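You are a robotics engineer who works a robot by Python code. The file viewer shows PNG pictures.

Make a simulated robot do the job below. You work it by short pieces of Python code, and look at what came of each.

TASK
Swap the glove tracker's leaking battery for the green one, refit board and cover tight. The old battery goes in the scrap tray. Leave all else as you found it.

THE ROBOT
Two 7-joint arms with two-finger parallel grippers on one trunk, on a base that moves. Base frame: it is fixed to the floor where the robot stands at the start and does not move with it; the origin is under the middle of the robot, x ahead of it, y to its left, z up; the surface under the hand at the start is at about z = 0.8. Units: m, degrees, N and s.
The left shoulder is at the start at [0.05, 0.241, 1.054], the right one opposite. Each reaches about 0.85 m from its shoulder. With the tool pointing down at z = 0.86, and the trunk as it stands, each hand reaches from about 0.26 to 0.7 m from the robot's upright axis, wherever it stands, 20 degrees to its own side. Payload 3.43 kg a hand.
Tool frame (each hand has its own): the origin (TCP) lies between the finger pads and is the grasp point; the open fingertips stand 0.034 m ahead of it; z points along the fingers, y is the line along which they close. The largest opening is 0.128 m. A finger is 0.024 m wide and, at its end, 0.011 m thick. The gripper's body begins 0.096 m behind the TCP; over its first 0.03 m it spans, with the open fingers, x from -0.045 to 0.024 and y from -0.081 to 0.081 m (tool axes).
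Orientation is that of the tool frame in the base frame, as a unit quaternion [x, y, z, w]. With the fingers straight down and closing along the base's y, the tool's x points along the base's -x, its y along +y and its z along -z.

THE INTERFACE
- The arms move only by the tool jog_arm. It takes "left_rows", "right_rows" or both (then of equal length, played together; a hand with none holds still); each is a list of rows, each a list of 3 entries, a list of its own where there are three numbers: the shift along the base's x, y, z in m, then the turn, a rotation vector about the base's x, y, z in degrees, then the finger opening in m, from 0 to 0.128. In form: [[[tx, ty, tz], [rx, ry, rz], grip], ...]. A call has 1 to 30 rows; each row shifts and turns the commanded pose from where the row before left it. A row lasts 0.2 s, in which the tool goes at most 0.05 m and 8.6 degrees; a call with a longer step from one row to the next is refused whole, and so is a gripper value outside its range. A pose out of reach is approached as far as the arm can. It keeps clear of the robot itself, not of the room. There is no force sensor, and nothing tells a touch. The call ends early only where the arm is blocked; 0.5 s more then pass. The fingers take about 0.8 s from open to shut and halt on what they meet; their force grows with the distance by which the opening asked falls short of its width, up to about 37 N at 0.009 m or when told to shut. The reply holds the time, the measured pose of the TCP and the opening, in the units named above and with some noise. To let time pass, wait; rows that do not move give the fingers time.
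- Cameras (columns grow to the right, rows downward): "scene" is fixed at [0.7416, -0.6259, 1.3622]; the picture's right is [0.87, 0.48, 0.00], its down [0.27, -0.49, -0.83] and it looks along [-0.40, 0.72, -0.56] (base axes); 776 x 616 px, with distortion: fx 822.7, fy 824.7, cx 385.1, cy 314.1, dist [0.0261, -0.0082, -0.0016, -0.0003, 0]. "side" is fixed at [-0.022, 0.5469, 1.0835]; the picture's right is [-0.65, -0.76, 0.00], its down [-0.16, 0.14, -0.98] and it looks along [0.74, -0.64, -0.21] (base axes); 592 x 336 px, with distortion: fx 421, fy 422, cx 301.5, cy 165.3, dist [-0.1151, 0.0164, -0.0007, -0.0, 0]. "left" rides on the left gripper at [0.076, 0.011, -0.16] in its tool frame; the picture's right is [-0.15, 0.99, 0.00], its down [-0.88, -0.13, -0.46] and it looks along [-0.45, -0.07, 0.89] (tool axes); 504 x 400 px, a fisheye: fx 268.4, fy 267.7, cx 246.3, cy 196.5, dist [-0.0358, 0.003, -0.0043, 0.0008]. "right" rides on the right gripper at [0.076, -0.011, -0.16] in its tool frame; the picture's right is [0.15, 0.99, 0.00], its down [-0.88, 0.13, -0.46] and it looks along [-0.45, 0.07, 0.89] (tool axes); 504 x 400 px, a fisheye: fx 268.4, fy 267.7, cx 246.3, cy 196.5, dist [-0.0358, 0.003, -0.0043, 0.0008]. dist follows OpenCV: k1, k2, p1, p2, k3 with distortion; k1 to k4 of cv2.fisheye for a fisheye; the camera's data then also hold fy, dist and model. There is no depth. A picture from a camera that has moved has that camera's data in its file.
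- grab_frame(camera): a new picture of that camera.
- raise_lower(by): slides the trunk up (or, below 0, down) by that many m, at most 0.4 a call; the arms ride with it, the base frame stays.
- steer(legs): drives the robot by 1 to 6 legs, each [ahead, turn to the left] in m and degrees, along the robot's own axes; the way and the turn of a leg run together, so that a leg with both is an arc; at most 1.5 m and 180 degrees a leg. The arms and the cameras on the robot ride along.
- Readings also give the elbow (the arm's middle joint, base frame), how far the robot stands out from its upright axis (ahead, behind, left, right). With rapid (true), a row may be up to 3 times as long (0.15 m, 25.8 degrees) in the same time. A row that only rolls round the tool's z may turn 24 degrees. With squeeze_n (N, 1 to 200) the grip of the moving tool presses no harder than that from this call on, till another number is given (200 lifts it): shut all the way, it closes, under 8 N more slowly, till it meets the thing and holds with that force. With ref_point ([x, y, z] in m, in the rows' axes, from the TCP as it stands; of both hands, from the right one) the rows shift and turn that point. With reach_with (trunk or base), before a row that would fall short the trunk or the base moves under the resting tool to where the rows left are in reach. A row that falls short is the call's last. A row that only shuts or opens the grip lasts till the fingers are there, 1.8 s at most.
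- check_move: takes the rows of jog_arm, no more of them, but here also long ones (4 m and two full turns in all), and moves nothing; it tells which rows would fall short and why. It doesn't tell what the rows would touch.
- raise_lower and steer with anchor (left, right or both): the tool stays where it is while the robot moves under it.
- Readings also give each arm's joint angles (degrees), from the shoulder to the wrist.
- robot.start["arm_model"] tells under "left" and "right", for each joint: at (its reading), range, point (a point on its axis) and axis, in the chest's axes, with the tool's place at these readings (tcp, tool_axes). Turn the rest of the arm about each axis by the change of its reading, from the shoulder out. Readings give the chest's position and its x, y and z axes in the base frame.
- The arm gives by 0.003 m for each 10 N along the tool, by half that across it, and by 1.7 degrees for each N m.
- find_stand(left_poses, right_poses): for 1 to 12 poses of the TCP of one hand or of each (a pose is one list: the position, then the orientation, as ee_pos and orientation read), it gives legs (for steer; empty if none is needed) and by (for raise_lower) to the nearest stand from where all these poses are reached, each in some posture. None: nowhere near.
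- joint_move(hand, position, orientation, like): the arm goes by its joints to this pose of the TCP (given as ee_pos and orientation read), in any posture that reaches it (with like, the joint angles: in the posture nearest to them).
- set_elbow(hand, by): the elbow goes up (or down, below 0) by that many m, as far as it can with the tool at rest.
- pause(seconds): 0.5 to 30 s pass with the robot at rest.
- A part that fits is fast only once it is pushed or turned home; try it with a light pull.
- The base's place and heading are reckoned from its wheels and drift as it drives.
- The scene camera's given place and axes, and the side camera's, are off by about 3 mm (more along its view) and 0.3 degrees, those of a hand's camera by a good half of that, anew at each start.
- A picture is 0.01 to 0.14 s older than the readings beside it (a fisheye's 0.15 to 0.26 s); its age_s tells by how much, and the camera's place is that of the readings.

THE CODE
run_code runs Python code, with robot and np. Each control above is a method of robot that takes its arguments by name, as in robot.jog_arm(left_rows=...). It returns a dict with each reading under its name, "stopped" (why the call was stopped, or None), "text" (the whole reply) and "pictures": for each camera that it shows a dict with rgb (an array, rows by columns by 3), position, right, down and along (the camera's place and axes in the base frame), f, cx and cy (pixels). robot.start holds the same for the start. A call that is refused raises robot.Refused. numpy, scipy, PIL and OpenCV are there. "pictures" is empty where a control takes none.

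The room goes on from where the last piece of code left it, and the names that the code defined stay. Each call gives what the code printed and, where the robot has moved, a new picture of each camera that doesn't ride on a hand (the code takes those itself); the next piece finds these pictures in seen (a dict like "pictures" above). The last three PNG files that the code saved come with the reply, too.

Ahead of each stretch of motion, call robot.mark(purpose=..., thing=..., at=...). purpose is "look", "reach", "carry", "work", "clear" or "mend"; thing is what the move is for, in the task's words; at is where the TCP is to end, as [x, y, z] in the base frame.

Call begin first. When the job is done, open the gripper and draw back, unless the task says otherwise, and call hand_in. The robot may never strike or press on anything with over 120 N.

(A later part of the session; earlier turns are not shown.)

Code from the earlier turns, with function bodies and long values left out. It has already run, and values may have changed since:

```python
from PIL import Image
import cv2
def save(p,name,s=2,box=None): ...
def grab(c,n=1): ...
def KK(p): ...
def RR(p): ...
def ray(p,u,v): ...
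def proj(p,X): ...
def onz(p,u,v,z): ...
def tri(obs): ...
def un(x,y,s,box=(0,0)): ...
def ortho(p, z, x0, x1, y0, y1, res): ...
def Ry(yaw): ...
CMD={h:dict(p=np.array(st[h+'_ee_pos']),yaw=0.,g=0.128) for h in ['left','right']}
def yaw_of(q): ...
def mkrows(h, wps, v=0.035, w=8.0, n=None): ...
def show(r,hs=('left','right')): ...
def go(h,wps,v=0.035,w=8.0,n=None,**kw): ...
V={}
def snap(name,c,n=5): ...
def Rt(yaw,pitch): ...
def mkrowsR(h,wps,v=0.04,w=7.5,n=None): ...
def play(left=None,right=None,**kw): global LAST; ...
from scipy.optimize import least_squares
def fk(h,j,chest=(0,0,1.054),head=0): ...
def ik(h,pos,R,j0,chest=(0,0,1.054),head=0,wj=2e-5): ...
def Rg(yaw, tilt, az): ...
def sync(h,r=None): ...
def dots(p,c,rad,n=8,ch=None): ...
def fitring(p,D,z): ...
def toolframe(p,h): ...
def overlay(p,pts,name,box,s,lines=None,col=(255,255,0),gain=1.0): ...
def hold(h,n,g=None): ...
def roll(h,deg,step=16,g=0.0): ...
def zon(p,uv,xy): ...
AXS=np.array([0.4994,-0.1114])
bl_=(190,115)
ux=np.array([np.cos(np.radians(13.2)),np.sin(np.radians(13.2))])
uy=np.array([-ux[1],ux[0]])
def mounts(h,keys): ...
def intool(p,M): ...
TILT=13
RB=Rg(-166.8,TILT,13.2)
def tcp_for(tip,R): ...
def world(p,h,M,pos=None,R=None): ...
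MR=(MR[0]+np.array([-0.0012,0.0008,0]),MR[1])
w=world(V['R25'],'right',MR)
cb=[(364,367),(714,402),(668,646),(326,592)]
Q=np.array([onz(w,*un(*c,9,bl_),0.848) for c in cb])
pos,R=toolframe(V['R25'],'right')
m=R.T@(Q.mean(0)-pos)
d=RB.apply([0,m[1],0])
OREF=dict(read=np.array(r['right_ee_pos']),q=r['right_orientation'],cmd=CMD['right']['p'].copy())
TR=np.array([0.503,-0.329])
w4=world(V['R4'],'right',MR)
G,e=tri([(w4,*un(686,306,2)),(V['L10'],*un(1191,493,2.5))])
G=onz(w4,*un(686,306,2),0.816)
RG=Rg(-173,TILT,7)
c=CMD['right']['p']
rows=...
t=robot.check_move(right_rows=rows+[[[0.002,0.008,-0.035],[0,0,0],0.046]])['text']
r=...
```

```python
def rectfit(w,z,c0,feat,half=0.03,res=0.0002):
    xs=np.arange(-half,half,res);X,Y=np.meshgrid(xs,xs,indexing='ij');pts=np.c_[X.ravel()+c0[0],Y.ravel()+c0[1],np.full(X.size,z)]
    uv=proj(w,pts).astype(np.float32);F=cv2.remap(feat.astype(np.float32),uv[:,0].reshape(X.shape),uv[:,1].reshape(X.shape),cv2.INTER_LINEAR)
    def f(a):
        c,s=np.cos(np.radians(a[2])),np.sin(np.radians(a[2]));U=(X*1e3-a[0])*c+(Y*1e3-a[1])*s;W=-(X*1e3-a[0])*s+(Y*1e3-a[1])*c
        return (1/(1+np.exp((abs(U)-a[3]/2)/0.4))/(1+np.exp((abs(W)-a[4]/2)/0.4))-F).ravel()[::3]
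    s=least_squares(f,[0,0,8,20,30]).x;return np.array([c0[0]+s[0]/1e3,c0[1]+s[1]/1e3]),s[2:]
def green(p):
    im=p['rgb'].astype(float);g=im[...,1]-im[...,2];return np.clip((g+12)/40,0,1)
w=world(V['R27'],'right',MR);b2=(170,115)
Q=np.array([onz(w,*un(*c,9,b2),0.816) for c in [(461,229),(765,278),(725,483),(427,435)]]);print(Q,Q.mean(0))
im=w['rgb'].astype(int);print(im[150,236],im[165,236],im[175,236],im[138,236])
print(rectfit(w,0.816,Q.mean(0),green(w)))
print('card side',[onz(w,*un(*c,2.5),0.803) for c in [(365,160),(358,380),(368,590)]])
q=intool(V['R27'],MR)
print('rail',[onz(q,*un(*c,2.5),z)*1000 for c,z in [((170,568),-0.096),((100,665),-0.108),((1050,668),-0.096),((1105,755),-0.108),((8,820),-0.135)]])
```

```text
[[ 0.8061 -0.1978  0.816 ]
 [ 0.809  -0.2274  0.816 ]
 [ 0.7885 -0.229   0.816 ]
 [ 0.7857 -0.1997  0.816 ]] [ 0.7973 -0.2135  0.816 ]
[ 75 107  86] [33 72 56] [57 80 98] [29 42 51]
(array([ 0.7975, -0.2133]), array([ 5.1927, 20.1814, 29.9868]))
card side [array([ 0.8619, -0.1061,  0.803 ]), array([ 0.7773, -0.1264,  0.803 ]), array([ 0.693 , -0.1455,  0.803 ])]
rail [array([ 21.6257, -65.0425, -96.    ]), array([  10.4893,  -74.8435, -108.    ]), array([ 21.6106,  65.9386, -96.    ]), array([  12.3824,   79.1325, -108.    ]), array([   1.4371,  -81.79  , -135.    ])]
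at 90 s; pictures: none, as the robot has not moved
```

```python
RG=Rg(-174.8,TILT,5.2)
GT=np.array([0.7975,-0.2133,0.816])-RG.apply([0.0013,0,0.028])
robot.mark(purpose='reach',thing='green battery',at=GT.tolist())
rows=mkrowsR('right',[(GT+[0,0,0.02],RG,0.046),(GT,RG,0.046)],v=0.009)+hold('right',2,0.046)
t=robot.check_move(right_rows=rows)['text'];print(t)
if 'every row' in t:
    r=play(right=rows)
    p=snap('R28','right',10);save(p,'r.png',2.5);save(p,'r2.png',9,(190,115,310,225))
    w=world(p,'right',MR);c,s=rectfit(w,0.816,[0.7975,-0.2133],green(w),half=0.021);pos,R=toolframe(p,'right');print(c,s,R.T@(np.r_[c,0.816]-pos)*1000)
```

```text
every row is in reach
t 92.1 stopped None chest [0.0955, 0.0004, 1.0529]
  right [0.7896, -0.2135, 0.8427] yaw/tilt [-174.93   12.98] w 0.046 cmd [ 0.79  -0.214  0.843] -174.8 j [89.7, 15.0, -82.7, 35.4, -99.6, 81.4, 15.2]
[ 0.7965 -0.2131] [ 5.0718 20.0799 29.212 ] [ 0.6899  0.1694 27.5597]
at 92 s; pictures: scene, side, r.png, r2.png
```

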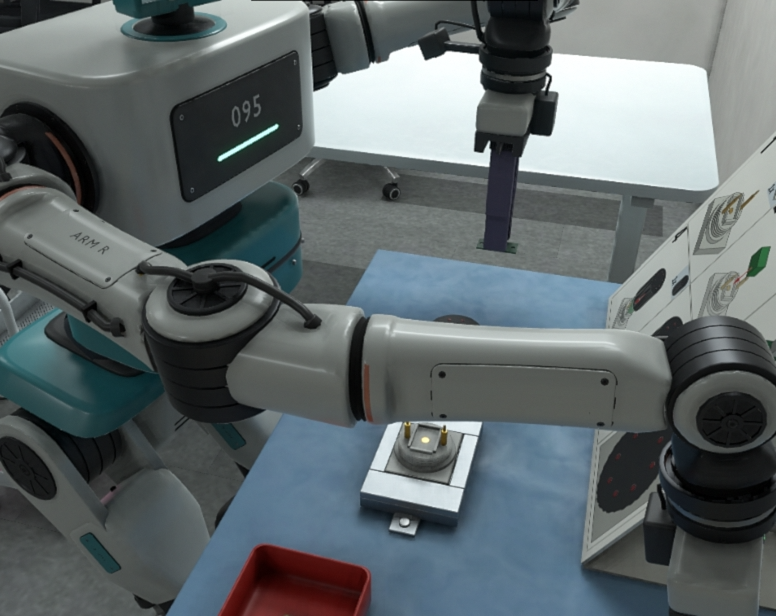

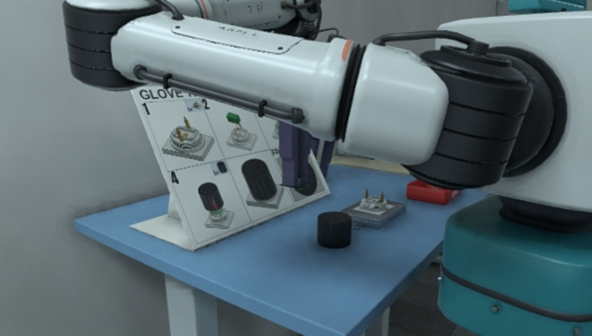

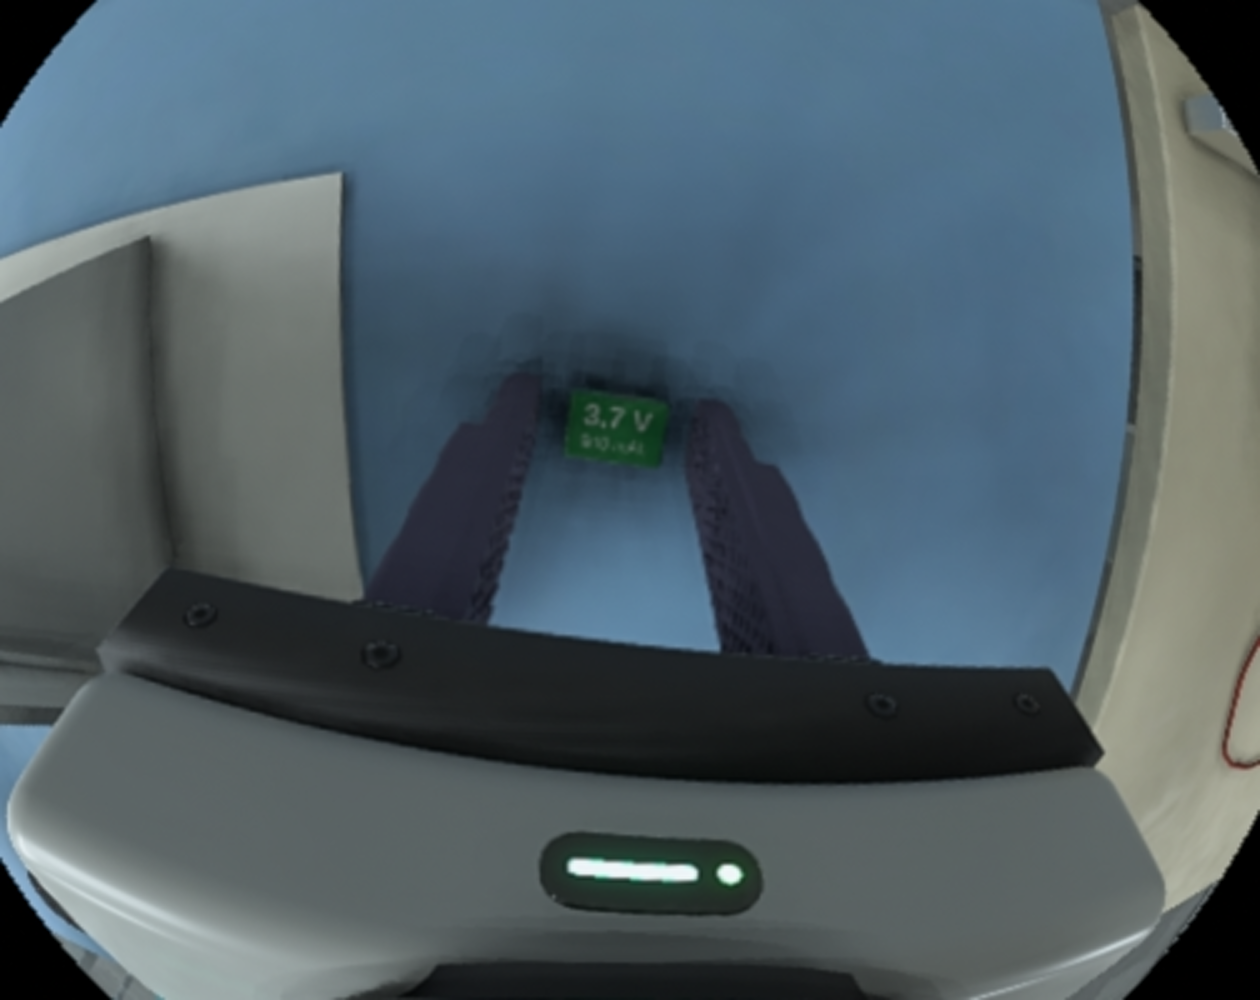

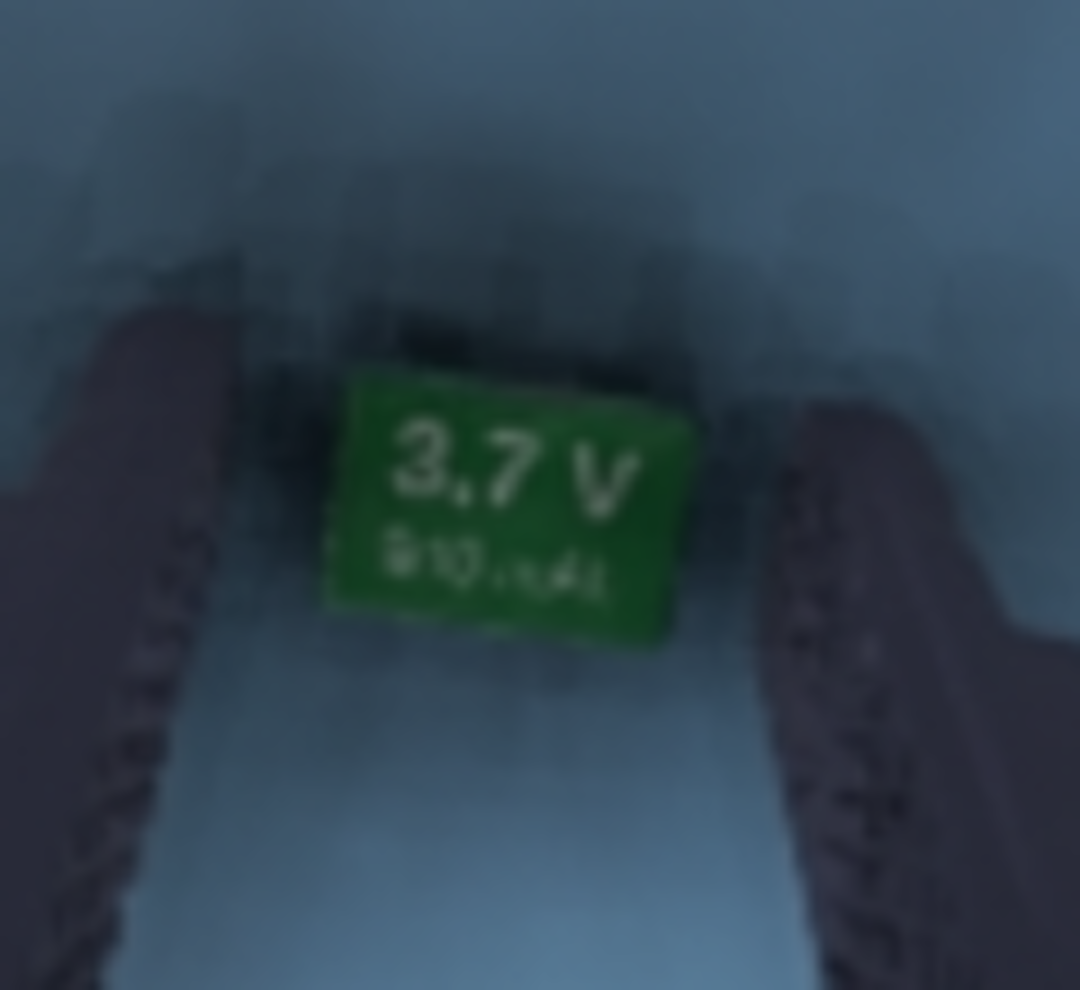

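```python
r=play(right=hold('right',1,0.0)+hold('right',1,0.0),squeeze_n=22)
snap('R29','right',8)
assert 0.027<r['right_width']<0.031
robot.mark(purpose='carry',thing='green battery',at=OREF['cmd'].tolist())
c=CMD['right']['p'];T=OREF['cmd']+[0.0003,0.0005,0]
rows=mkrowsR('right',[(c+[-0.002,-0.003,0.022],RG,0),([0.74,-0.225,0.90],RG,0),([0.60,-0.17,0.925],RB,0),([T[0]+0.004,T[1]-0.002,0.922],RB,0),([T[0],T[1],0.915],RB,0)],v=0.032)
rows+=[[[0,0,-d],[0,0,0],0.0] for d in (0.008,0.008,0.005)]+hold('right',2,0.0)
t=robot.check_move(right_rows=rows)['text'];print(t)
if 'every row' in t:
    r=play(right=rows)
    snap('R30','right',12);V['sc30']=grab('scene',10)
    Image.fromarray(np.hstack([overlay(V[k],None,None,(190,115,310,225),6,gain=1.5) for k in ['Rb_ref','R30']])).save('r.png')
    Image.fromarray(np.hstack([overlay(V[k],None,None,(378,400,470,492),8,gain=1.3) for k in ['scr_ref','sc30']])).save('b.png')
```

```text
t 93.7 stopped None chest [0.0955, 0.0004, 1.0529]
  right [0.7905, -0.2132, 0.8433] yaw/tilt [-174.93   12.98] w 0.0291 cmd [ 0.79  -0.214  0.843] -174.8 j [89.8, 15.0, -82.7, 35.5, -99.6, 81.5, 15.2]
every row is in reach
t 97.4 stopped None chest [0.0946, 0.0005, 1.0567]
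  right [0.4958, -0.1095, 0.8933] yaw/tilt [-166.94   13.18] w 0.0291 cmd [ 0.4975 -0.1086  0.894 ] -166.8 j [92.6, 37.5, -79.5, 122.2, -94.3, 95.0, 70.9]
at 97 s; pictures: scene, side, r.png, b.png
```

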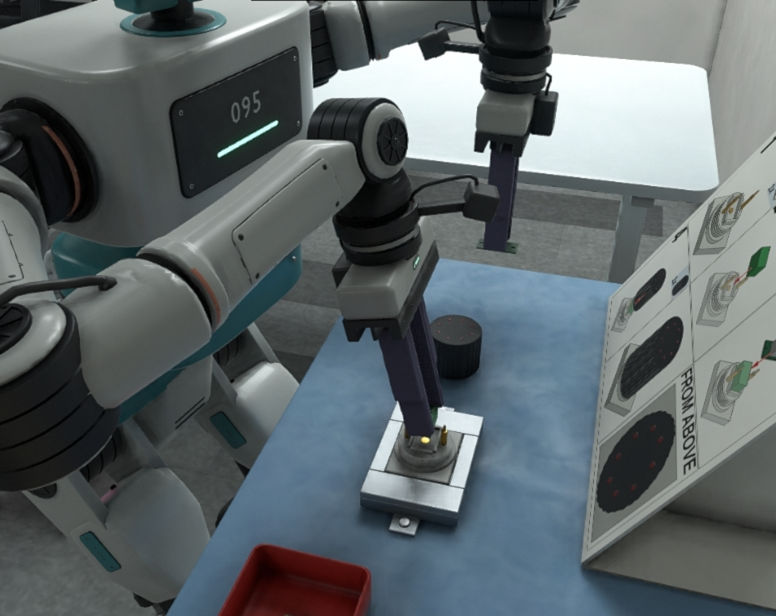

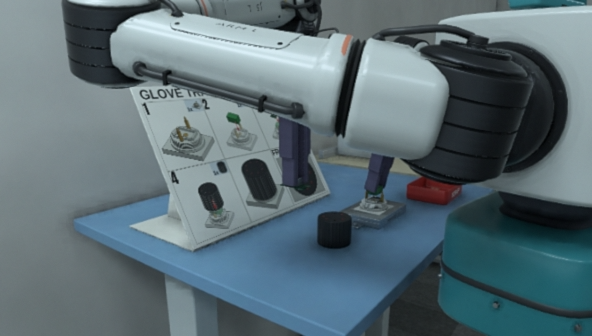

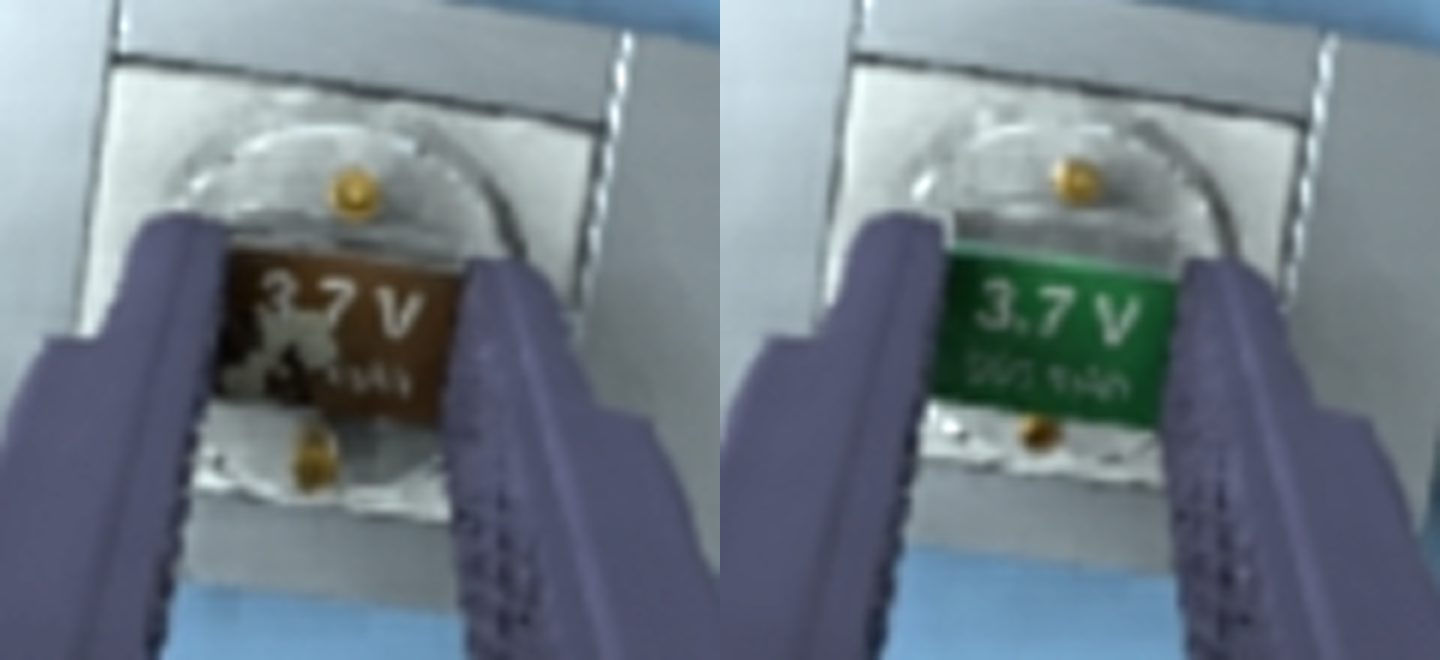

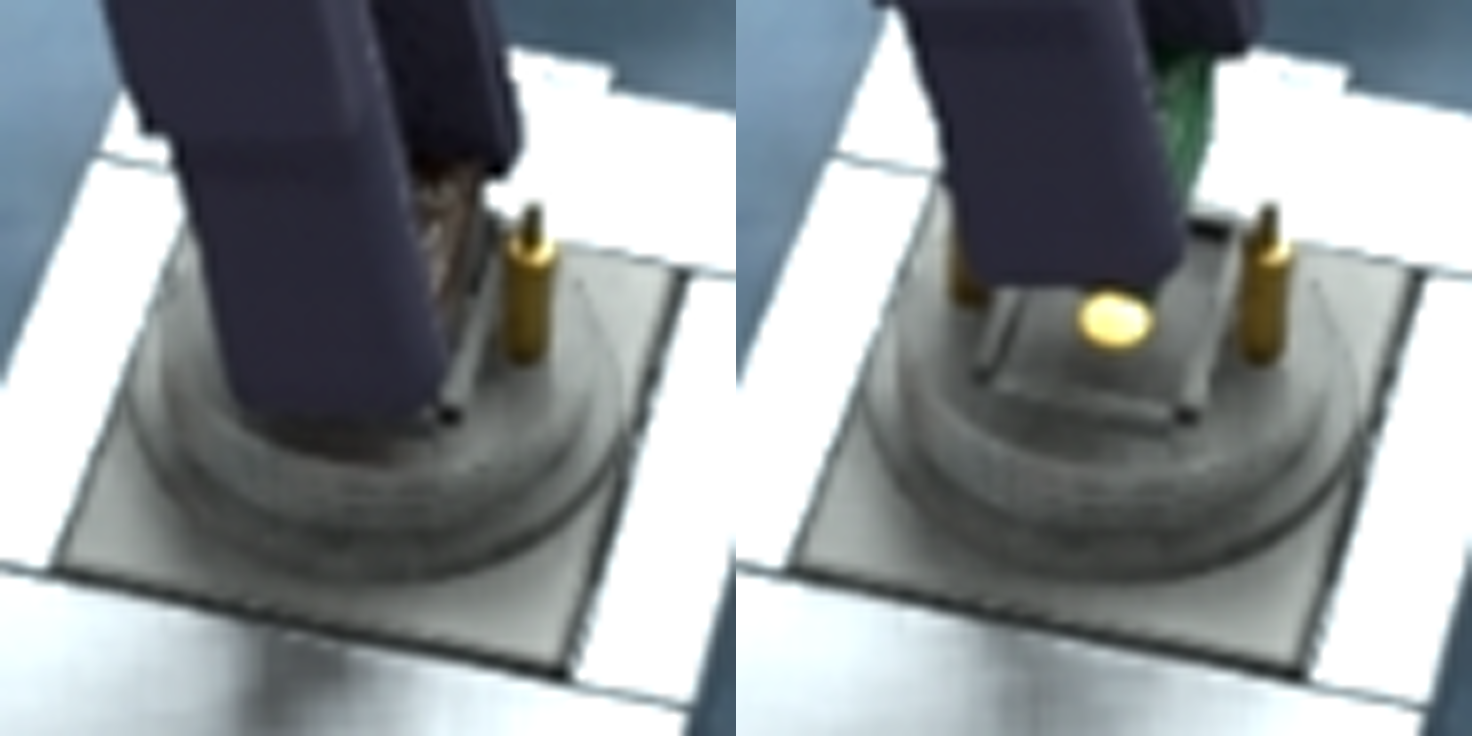

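```python
def brass(p,c,rad=7):
    im=p['rgb'].astype(float);f=np.clip(0.5*(im[...,0]+im[...,1])-im[...,2]-12,0,25)*(im[...,0]>im[...,1]-3)
    Y,X=np.mgrid[:f.shape[0],:f.shape[1]];c=np.array(c,float)
    for i in range(3):
        w=f*(np.hypot(X-c[0],Y-c[1])<rad);c=np.array([(w*X).sum(),(w*Y).sum()])/w.sum()
    return c
def tab(v): return np.array([v[:2]@ux,v[:2]@uy])*1000
def batt_off(k,pin_uv,topc):
    p=V[k];w=world(p,'right',MR);pos,R=toolframe(p,'right')
    c=brass(p,pin_uv,6);P1=onz(w,*c,0.849);cen=P1[:2]-0.0174*ux
    Bc=pos+R@topc
    return c,tab(Bc[:2]-cen),Bc[2]
def topc_of(k,cs,s,b):
    p=V[k];q=intool(p,MR);n=RB.inv().apply([0,0,1]);Q=[]
    for c in cs:
        d=ray(q,*un(*c,s,b));o=q['position'];Q.append(o+d*((np.array([0.001,0,0.028])-o)@n)/(d@n))
    return np.mean(Q,0)
tc_old=topc_of('Rb_ref',[(345,257),(326,413)],6,bl_);tc_new=topc_of('R30',[(1065-720,260),(1045-720,418)],6,bl_);print(tc_old*1000,tc_new*1000)
# battery edges by intensity profile
for k in ['Rb_ref','R29','R30']:
    im=V[k]['rgb'].astype(float);print(k,im[153:160,258].round().tolist(),im[181:188,257].round().tolist())
tc_old[1]=0;tc_new[1]=0
print(batt_off('Rb_ref',un(354,194,6,bl_),tc_old),batt_off('Rb_ref2',un(360,192,6,bl_),tc_old),batt_off('R30',un(357,181,6,bl_),tc_new))
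overlay(V['R30'],None,'r.png',(205,125,290,205),14,gain=1.5);
```

```text
[ 1.0682 -0.2345 28.0157] [ 0.5669 -0.2246 27.9   ]
Rb_ref [[73.0, 78.0, 78.0], [73.0, 79.0, 78.0], [70.0, 74.0, 75.0], [61.0, 66.0, 66.0], [57.0, 60.0, 58.0], [59.0, 59.0, 55.0], [55.0, 50.0, 43.0]] [[38.0, 31.0, 23.0], [31.0, 22.0, 13.0], [30.0, 22.0, 14.0], [30.0, 24.0, 18.0], [32.0, 30.0, 26.0], [37.0, 38.0, 37.0], [41.0, 45.0, 45.0]]
R29 [[28.0, 40.0, 50.0], [24.0, 36.0, 44.0], [20.0, 30.0, 38.0], [16.0, 27.0, 33.0], [14.0, 25.0, 30.0], [16.0, 31.0, 31.0], [27.0, 47.0, 42.0]] [[18.0, 47.0, 29.0], [10.0, 41.0, 22.0], [9.0, 40.0, 22.0], [11.0, 41.0, 24.0], [18.0, 45.0, 34.0], [28.0, 51.0, 49.0], [35.0, 54.0, 61.0]]
R30 [[78.0, 83.0, 83.0], [70.0, 75.0, 75.0], [65.0, 70.0, 70.0], [62.0, 67.0, 67.0], [60.0, 66.0, 66.0], [59.0, 70.0, 68.0], [58.0, 77.0, 70.0]] [[21.0, 49.0, 31.0], [11.0, 42.0, 23.0], [10.0, 40.0, 21.0], [12.0, 40.0, 23.0], [30.0, 52.0, 39.0], [60.0, 76.0, 68.0], [90.0, 101.0, 98.0]]
(array([248.5914, 146.9475]), array([-0.5302, -0.4887]), np.float64(0.8487344108078893)) (array([249.2802, 146.457 ]), array([-0.7276,  0.1899]), np.float64(0.8529344108078892)) (array([248.8185, 144.9403]), array([-1.7249,  0.3738]), np.float64(0.866263745685551))
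at 97 s; pictures: r.png
```

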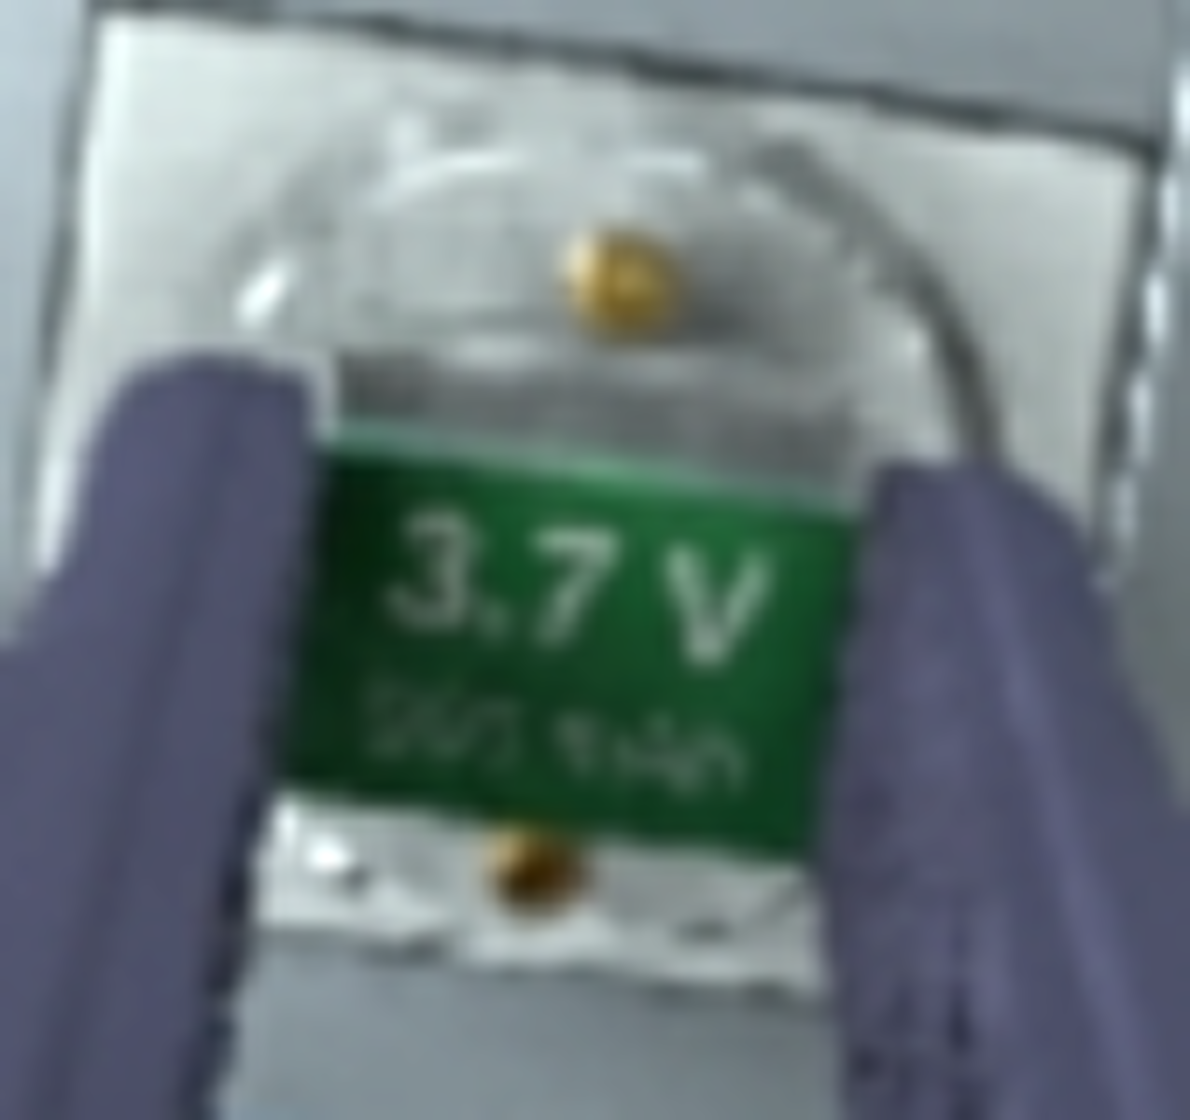

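```python
d=np.r_[0.0013*ux-0.0004*uy,0]
r=play(right=[[(d+[0,0,-0.005]).tolist(),[0,0,0],0.0],[[0,0,-0.004],[0,0,0],0.0],[[0,0,-0.002],[0,0,0],0.0]]+hold('right',2,0.0))
snap('R31','right',12);V['sc31']=grab('scene',10)
print(batt_off('R31',un(357,188,6,bl_),tc_new))
Image.fromarray(np.hstack([overlay(V[k],None,None,(190,115,310,225),6,gain=1.5) for k in ['Rb_ref2','R31']])).save('r.png')
Image.fromarray(np.hstack([overlay(V[k],None,None,(378,400,470,492),8,gain=1.3) for k in ['scr_ref2','sc31']])).save('b.png')
```

```text
t 98.5 stopped None chest [0.0946, 0.0005, 1.0567]
  right [0.4985, -0.1081, 0.8827] yaw/tilt [-166.92   13.16] w 0.0291 cmd [ 0.4989 -0.1087  0.883 ] -166.8 j [91.5, 37.6, -80.3, 122.3, -95.9, 94.1, 70.8]
(array([248.0771, 147.4961]), array([-0.1844, -0.4184]), np.float64(0.8556622442847642))
at 99 s; pictures: scene, side, r.png, b.png
```

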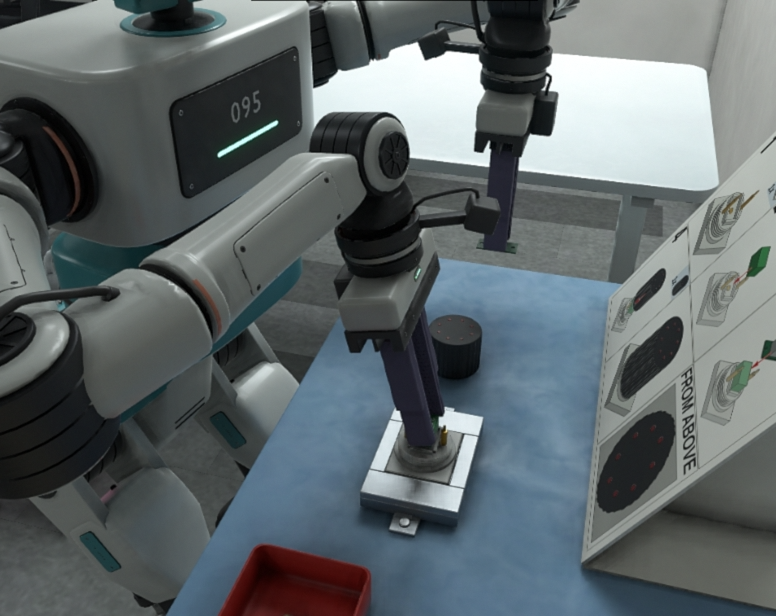

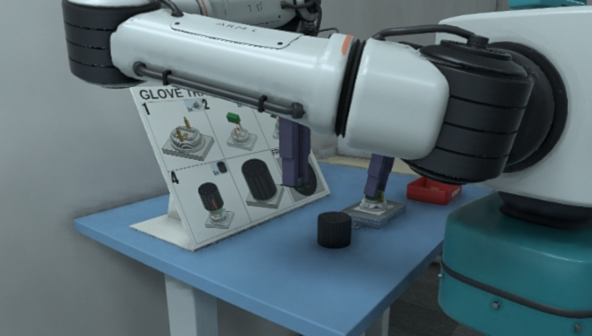

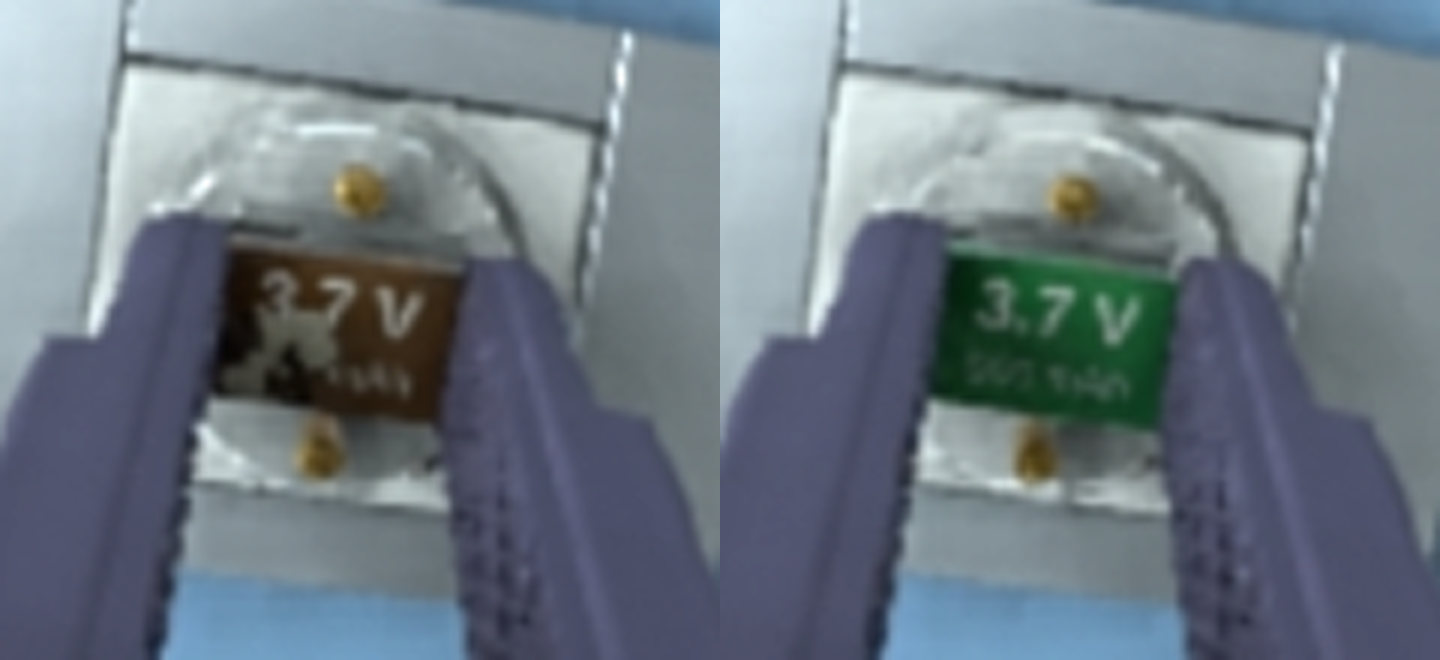

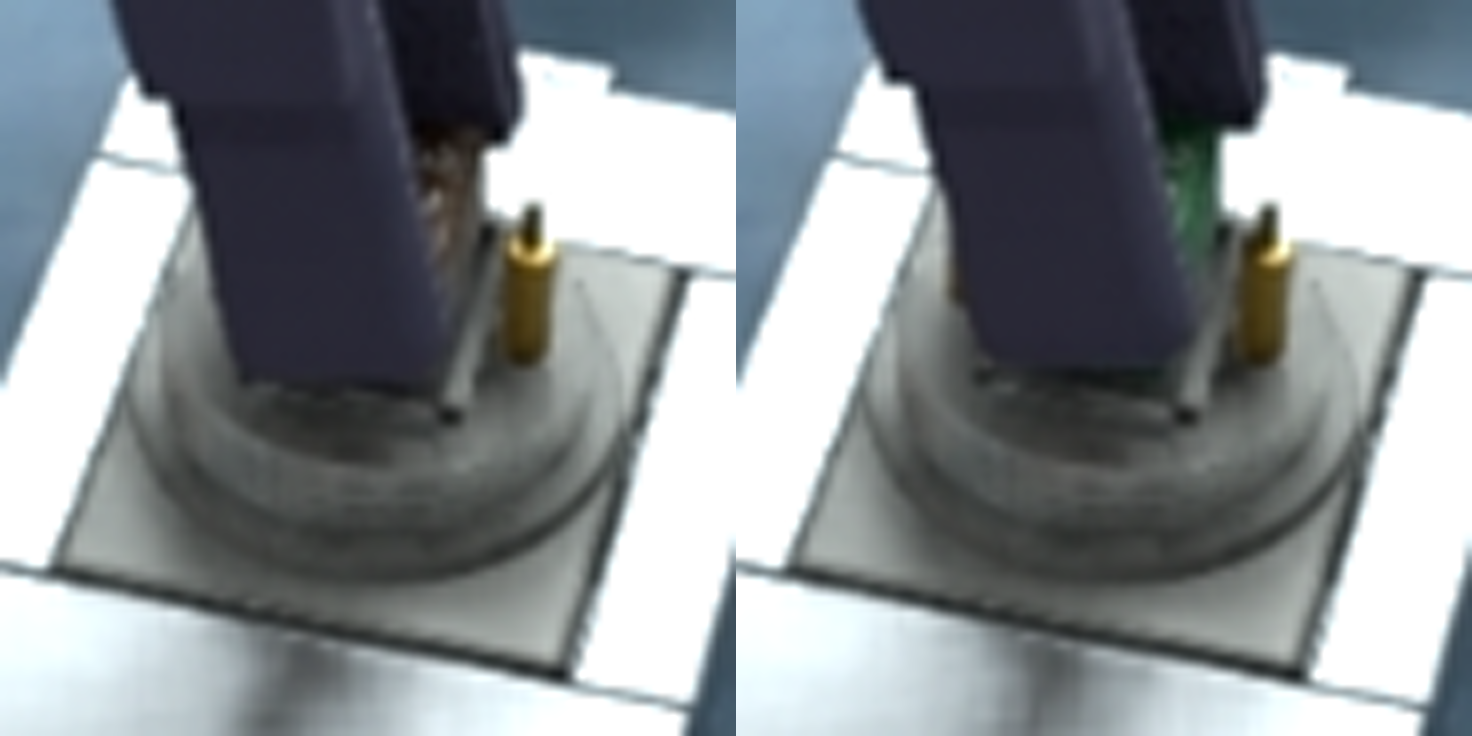

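```python
robot.mark(purpose='work',thing='green battery',at=[0.4987,-0.1085,0.875])
d=np.r_[-0.0001*ux+0.0002*uy,0]
r=play(right=[[(d+[0,0,-0.0025]).tolist(),[0,0,0],0.0],[[0,0,-0.0025],[0,0,0],0.0],[[0,0,-0.002],[0,0,0],0.0],[[0,0,-0.002],[0,0,0],0.0]]+hold('right',2,0.0))
snap('R32','right',12);V['sc32']=grab('scene',10)
print(batt_off('R32',un(357,192,6,bl_),tc_new))
Image.fromarray(np.hstack([overlay(V[k],None,None,(190,115,310,225),6,gain=1.5) for k in ['Rb_ref','R32']])).save('r.png')
Image.fromarray(np.hstack([overlay(V[k],None,None,(378,400,470,492),8,gain=1.3) for k in ['scr_ref','sc32']])).save('b.png')
```

```text
t 99.8 stopped None chest [0.0942, 0.0005, 1.0567]
  right [0.4986, -0.1083, 0.8771] yaw/tilt [-166.82   13.4 ] w 0.0291 cmd [ 0.4988 -0.1086  0.874 ] -166.8 j [90.8, 37.7, -80.8, 122.6, -97.0, 93.6, 70.9]
(array([249.095 , 148.3495]), array([0.0277, 0.1086]), np.float64(0.8500910514424794))
at 100 s; pictures: scene, side, r.png, b.png
```

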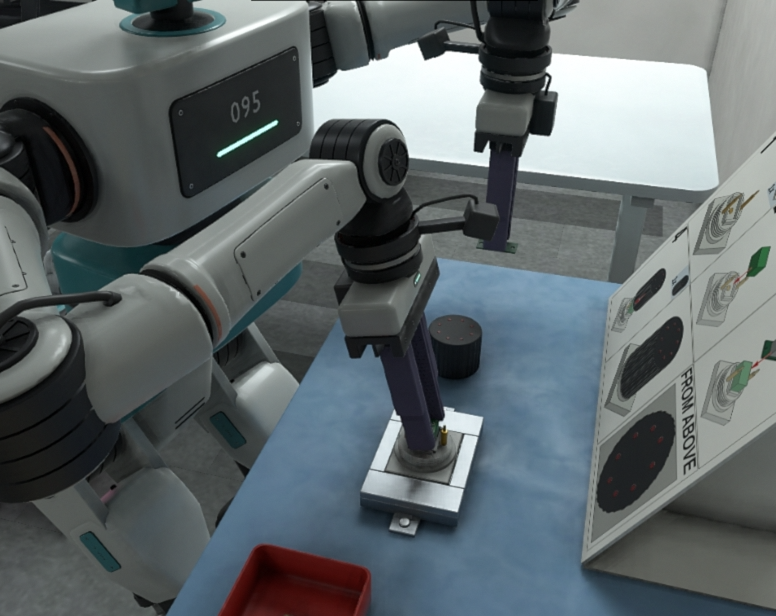

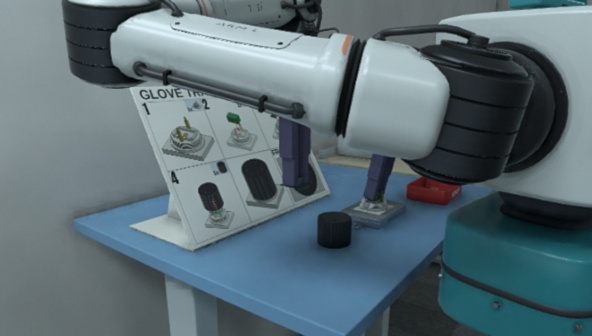

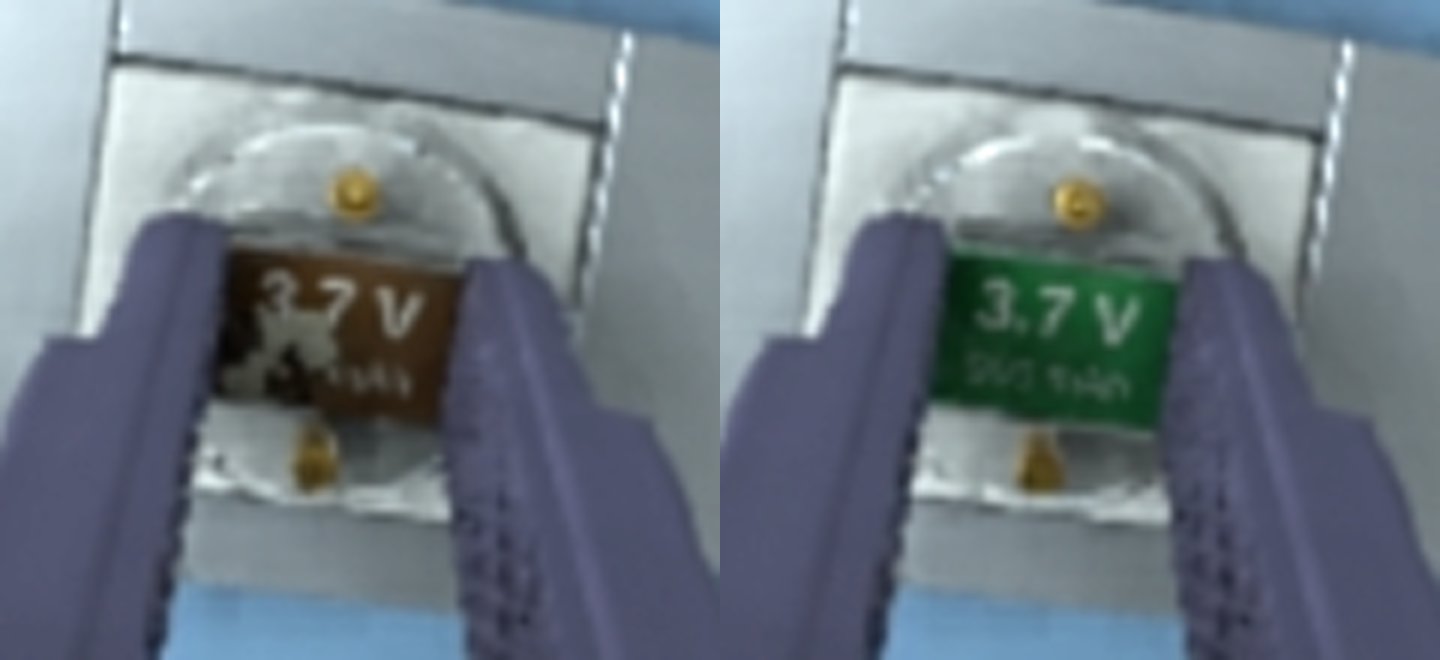

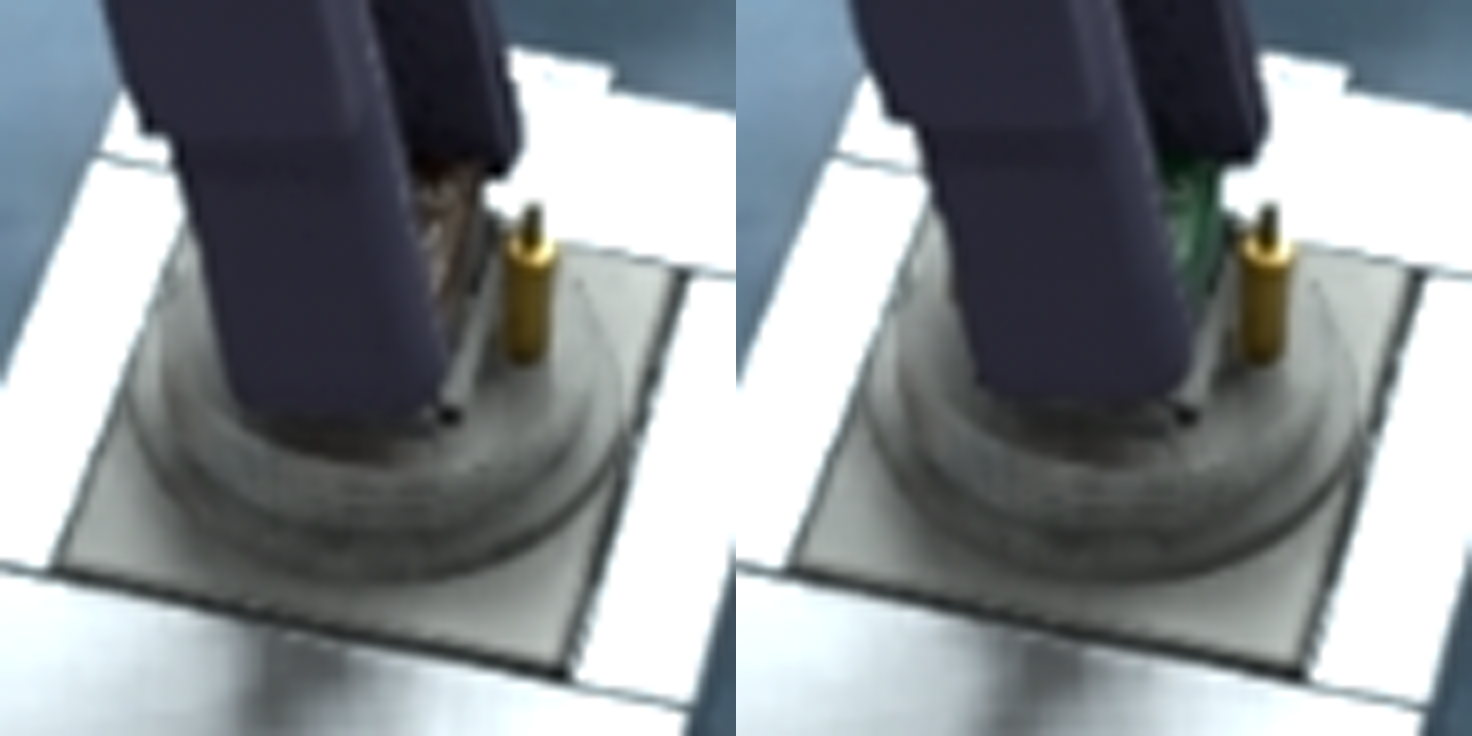

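```python
robot.mark(purpose='clear',thing='green battery',at=[0.47,-0.34,0.97])
r=play(right=[[[0,0,0.002],[0,0,0],0.0]]+hold('right',1,0.044))
c=CMD['right']['p']
rows=mkrowsR('right',[(c+[0,0,0.035],RB,0.044),([0.49,-0.16,0.95],RB,0.044),([0.46,-0.35,0.97],RB,0.044)],v=0.035)
t=robot.check_move(right_rows=rows)['text'];print(t)
r=play(right=rows)
V['sc33']=grab('scene',12)
Image.fromarray(np.hstack([overlay(V[k],None,None,(395,410,455,465),13,gain=1.0) for k in ['sc23','sc33']])).save('b.png')
p=snap('R33','right',6);save(p,'r.png',2.5)
```

```text
t 100.7 stopped None chest [0.0945, 0.0005, 1.0566]
  right [0.4988, -0.1081, 0.874] yaw/tilt [-166.8    12.92] w 0.0439 cmd [ 0.4988 -0.1086  0.876 ] -166.8 j [90.7, 37.4, -81.0, 122.2, -96.9, 93.7, 70.8]
every row is in reach
t 103.1 stopped None chest [0.0946, 0.0005, 1.0567]
  right [0.4586, -0.35, 0.9698] yaw/tilt [-166.72   13.19] w 0.0439 cmd [ 0.46 -0.35  0.97] -166.8 j [94.2, 81.6, -63.9, 123.7, -78.8, 103.1, 30.6]
at 103 s; pictures: scene, side, b.png, r.png
```

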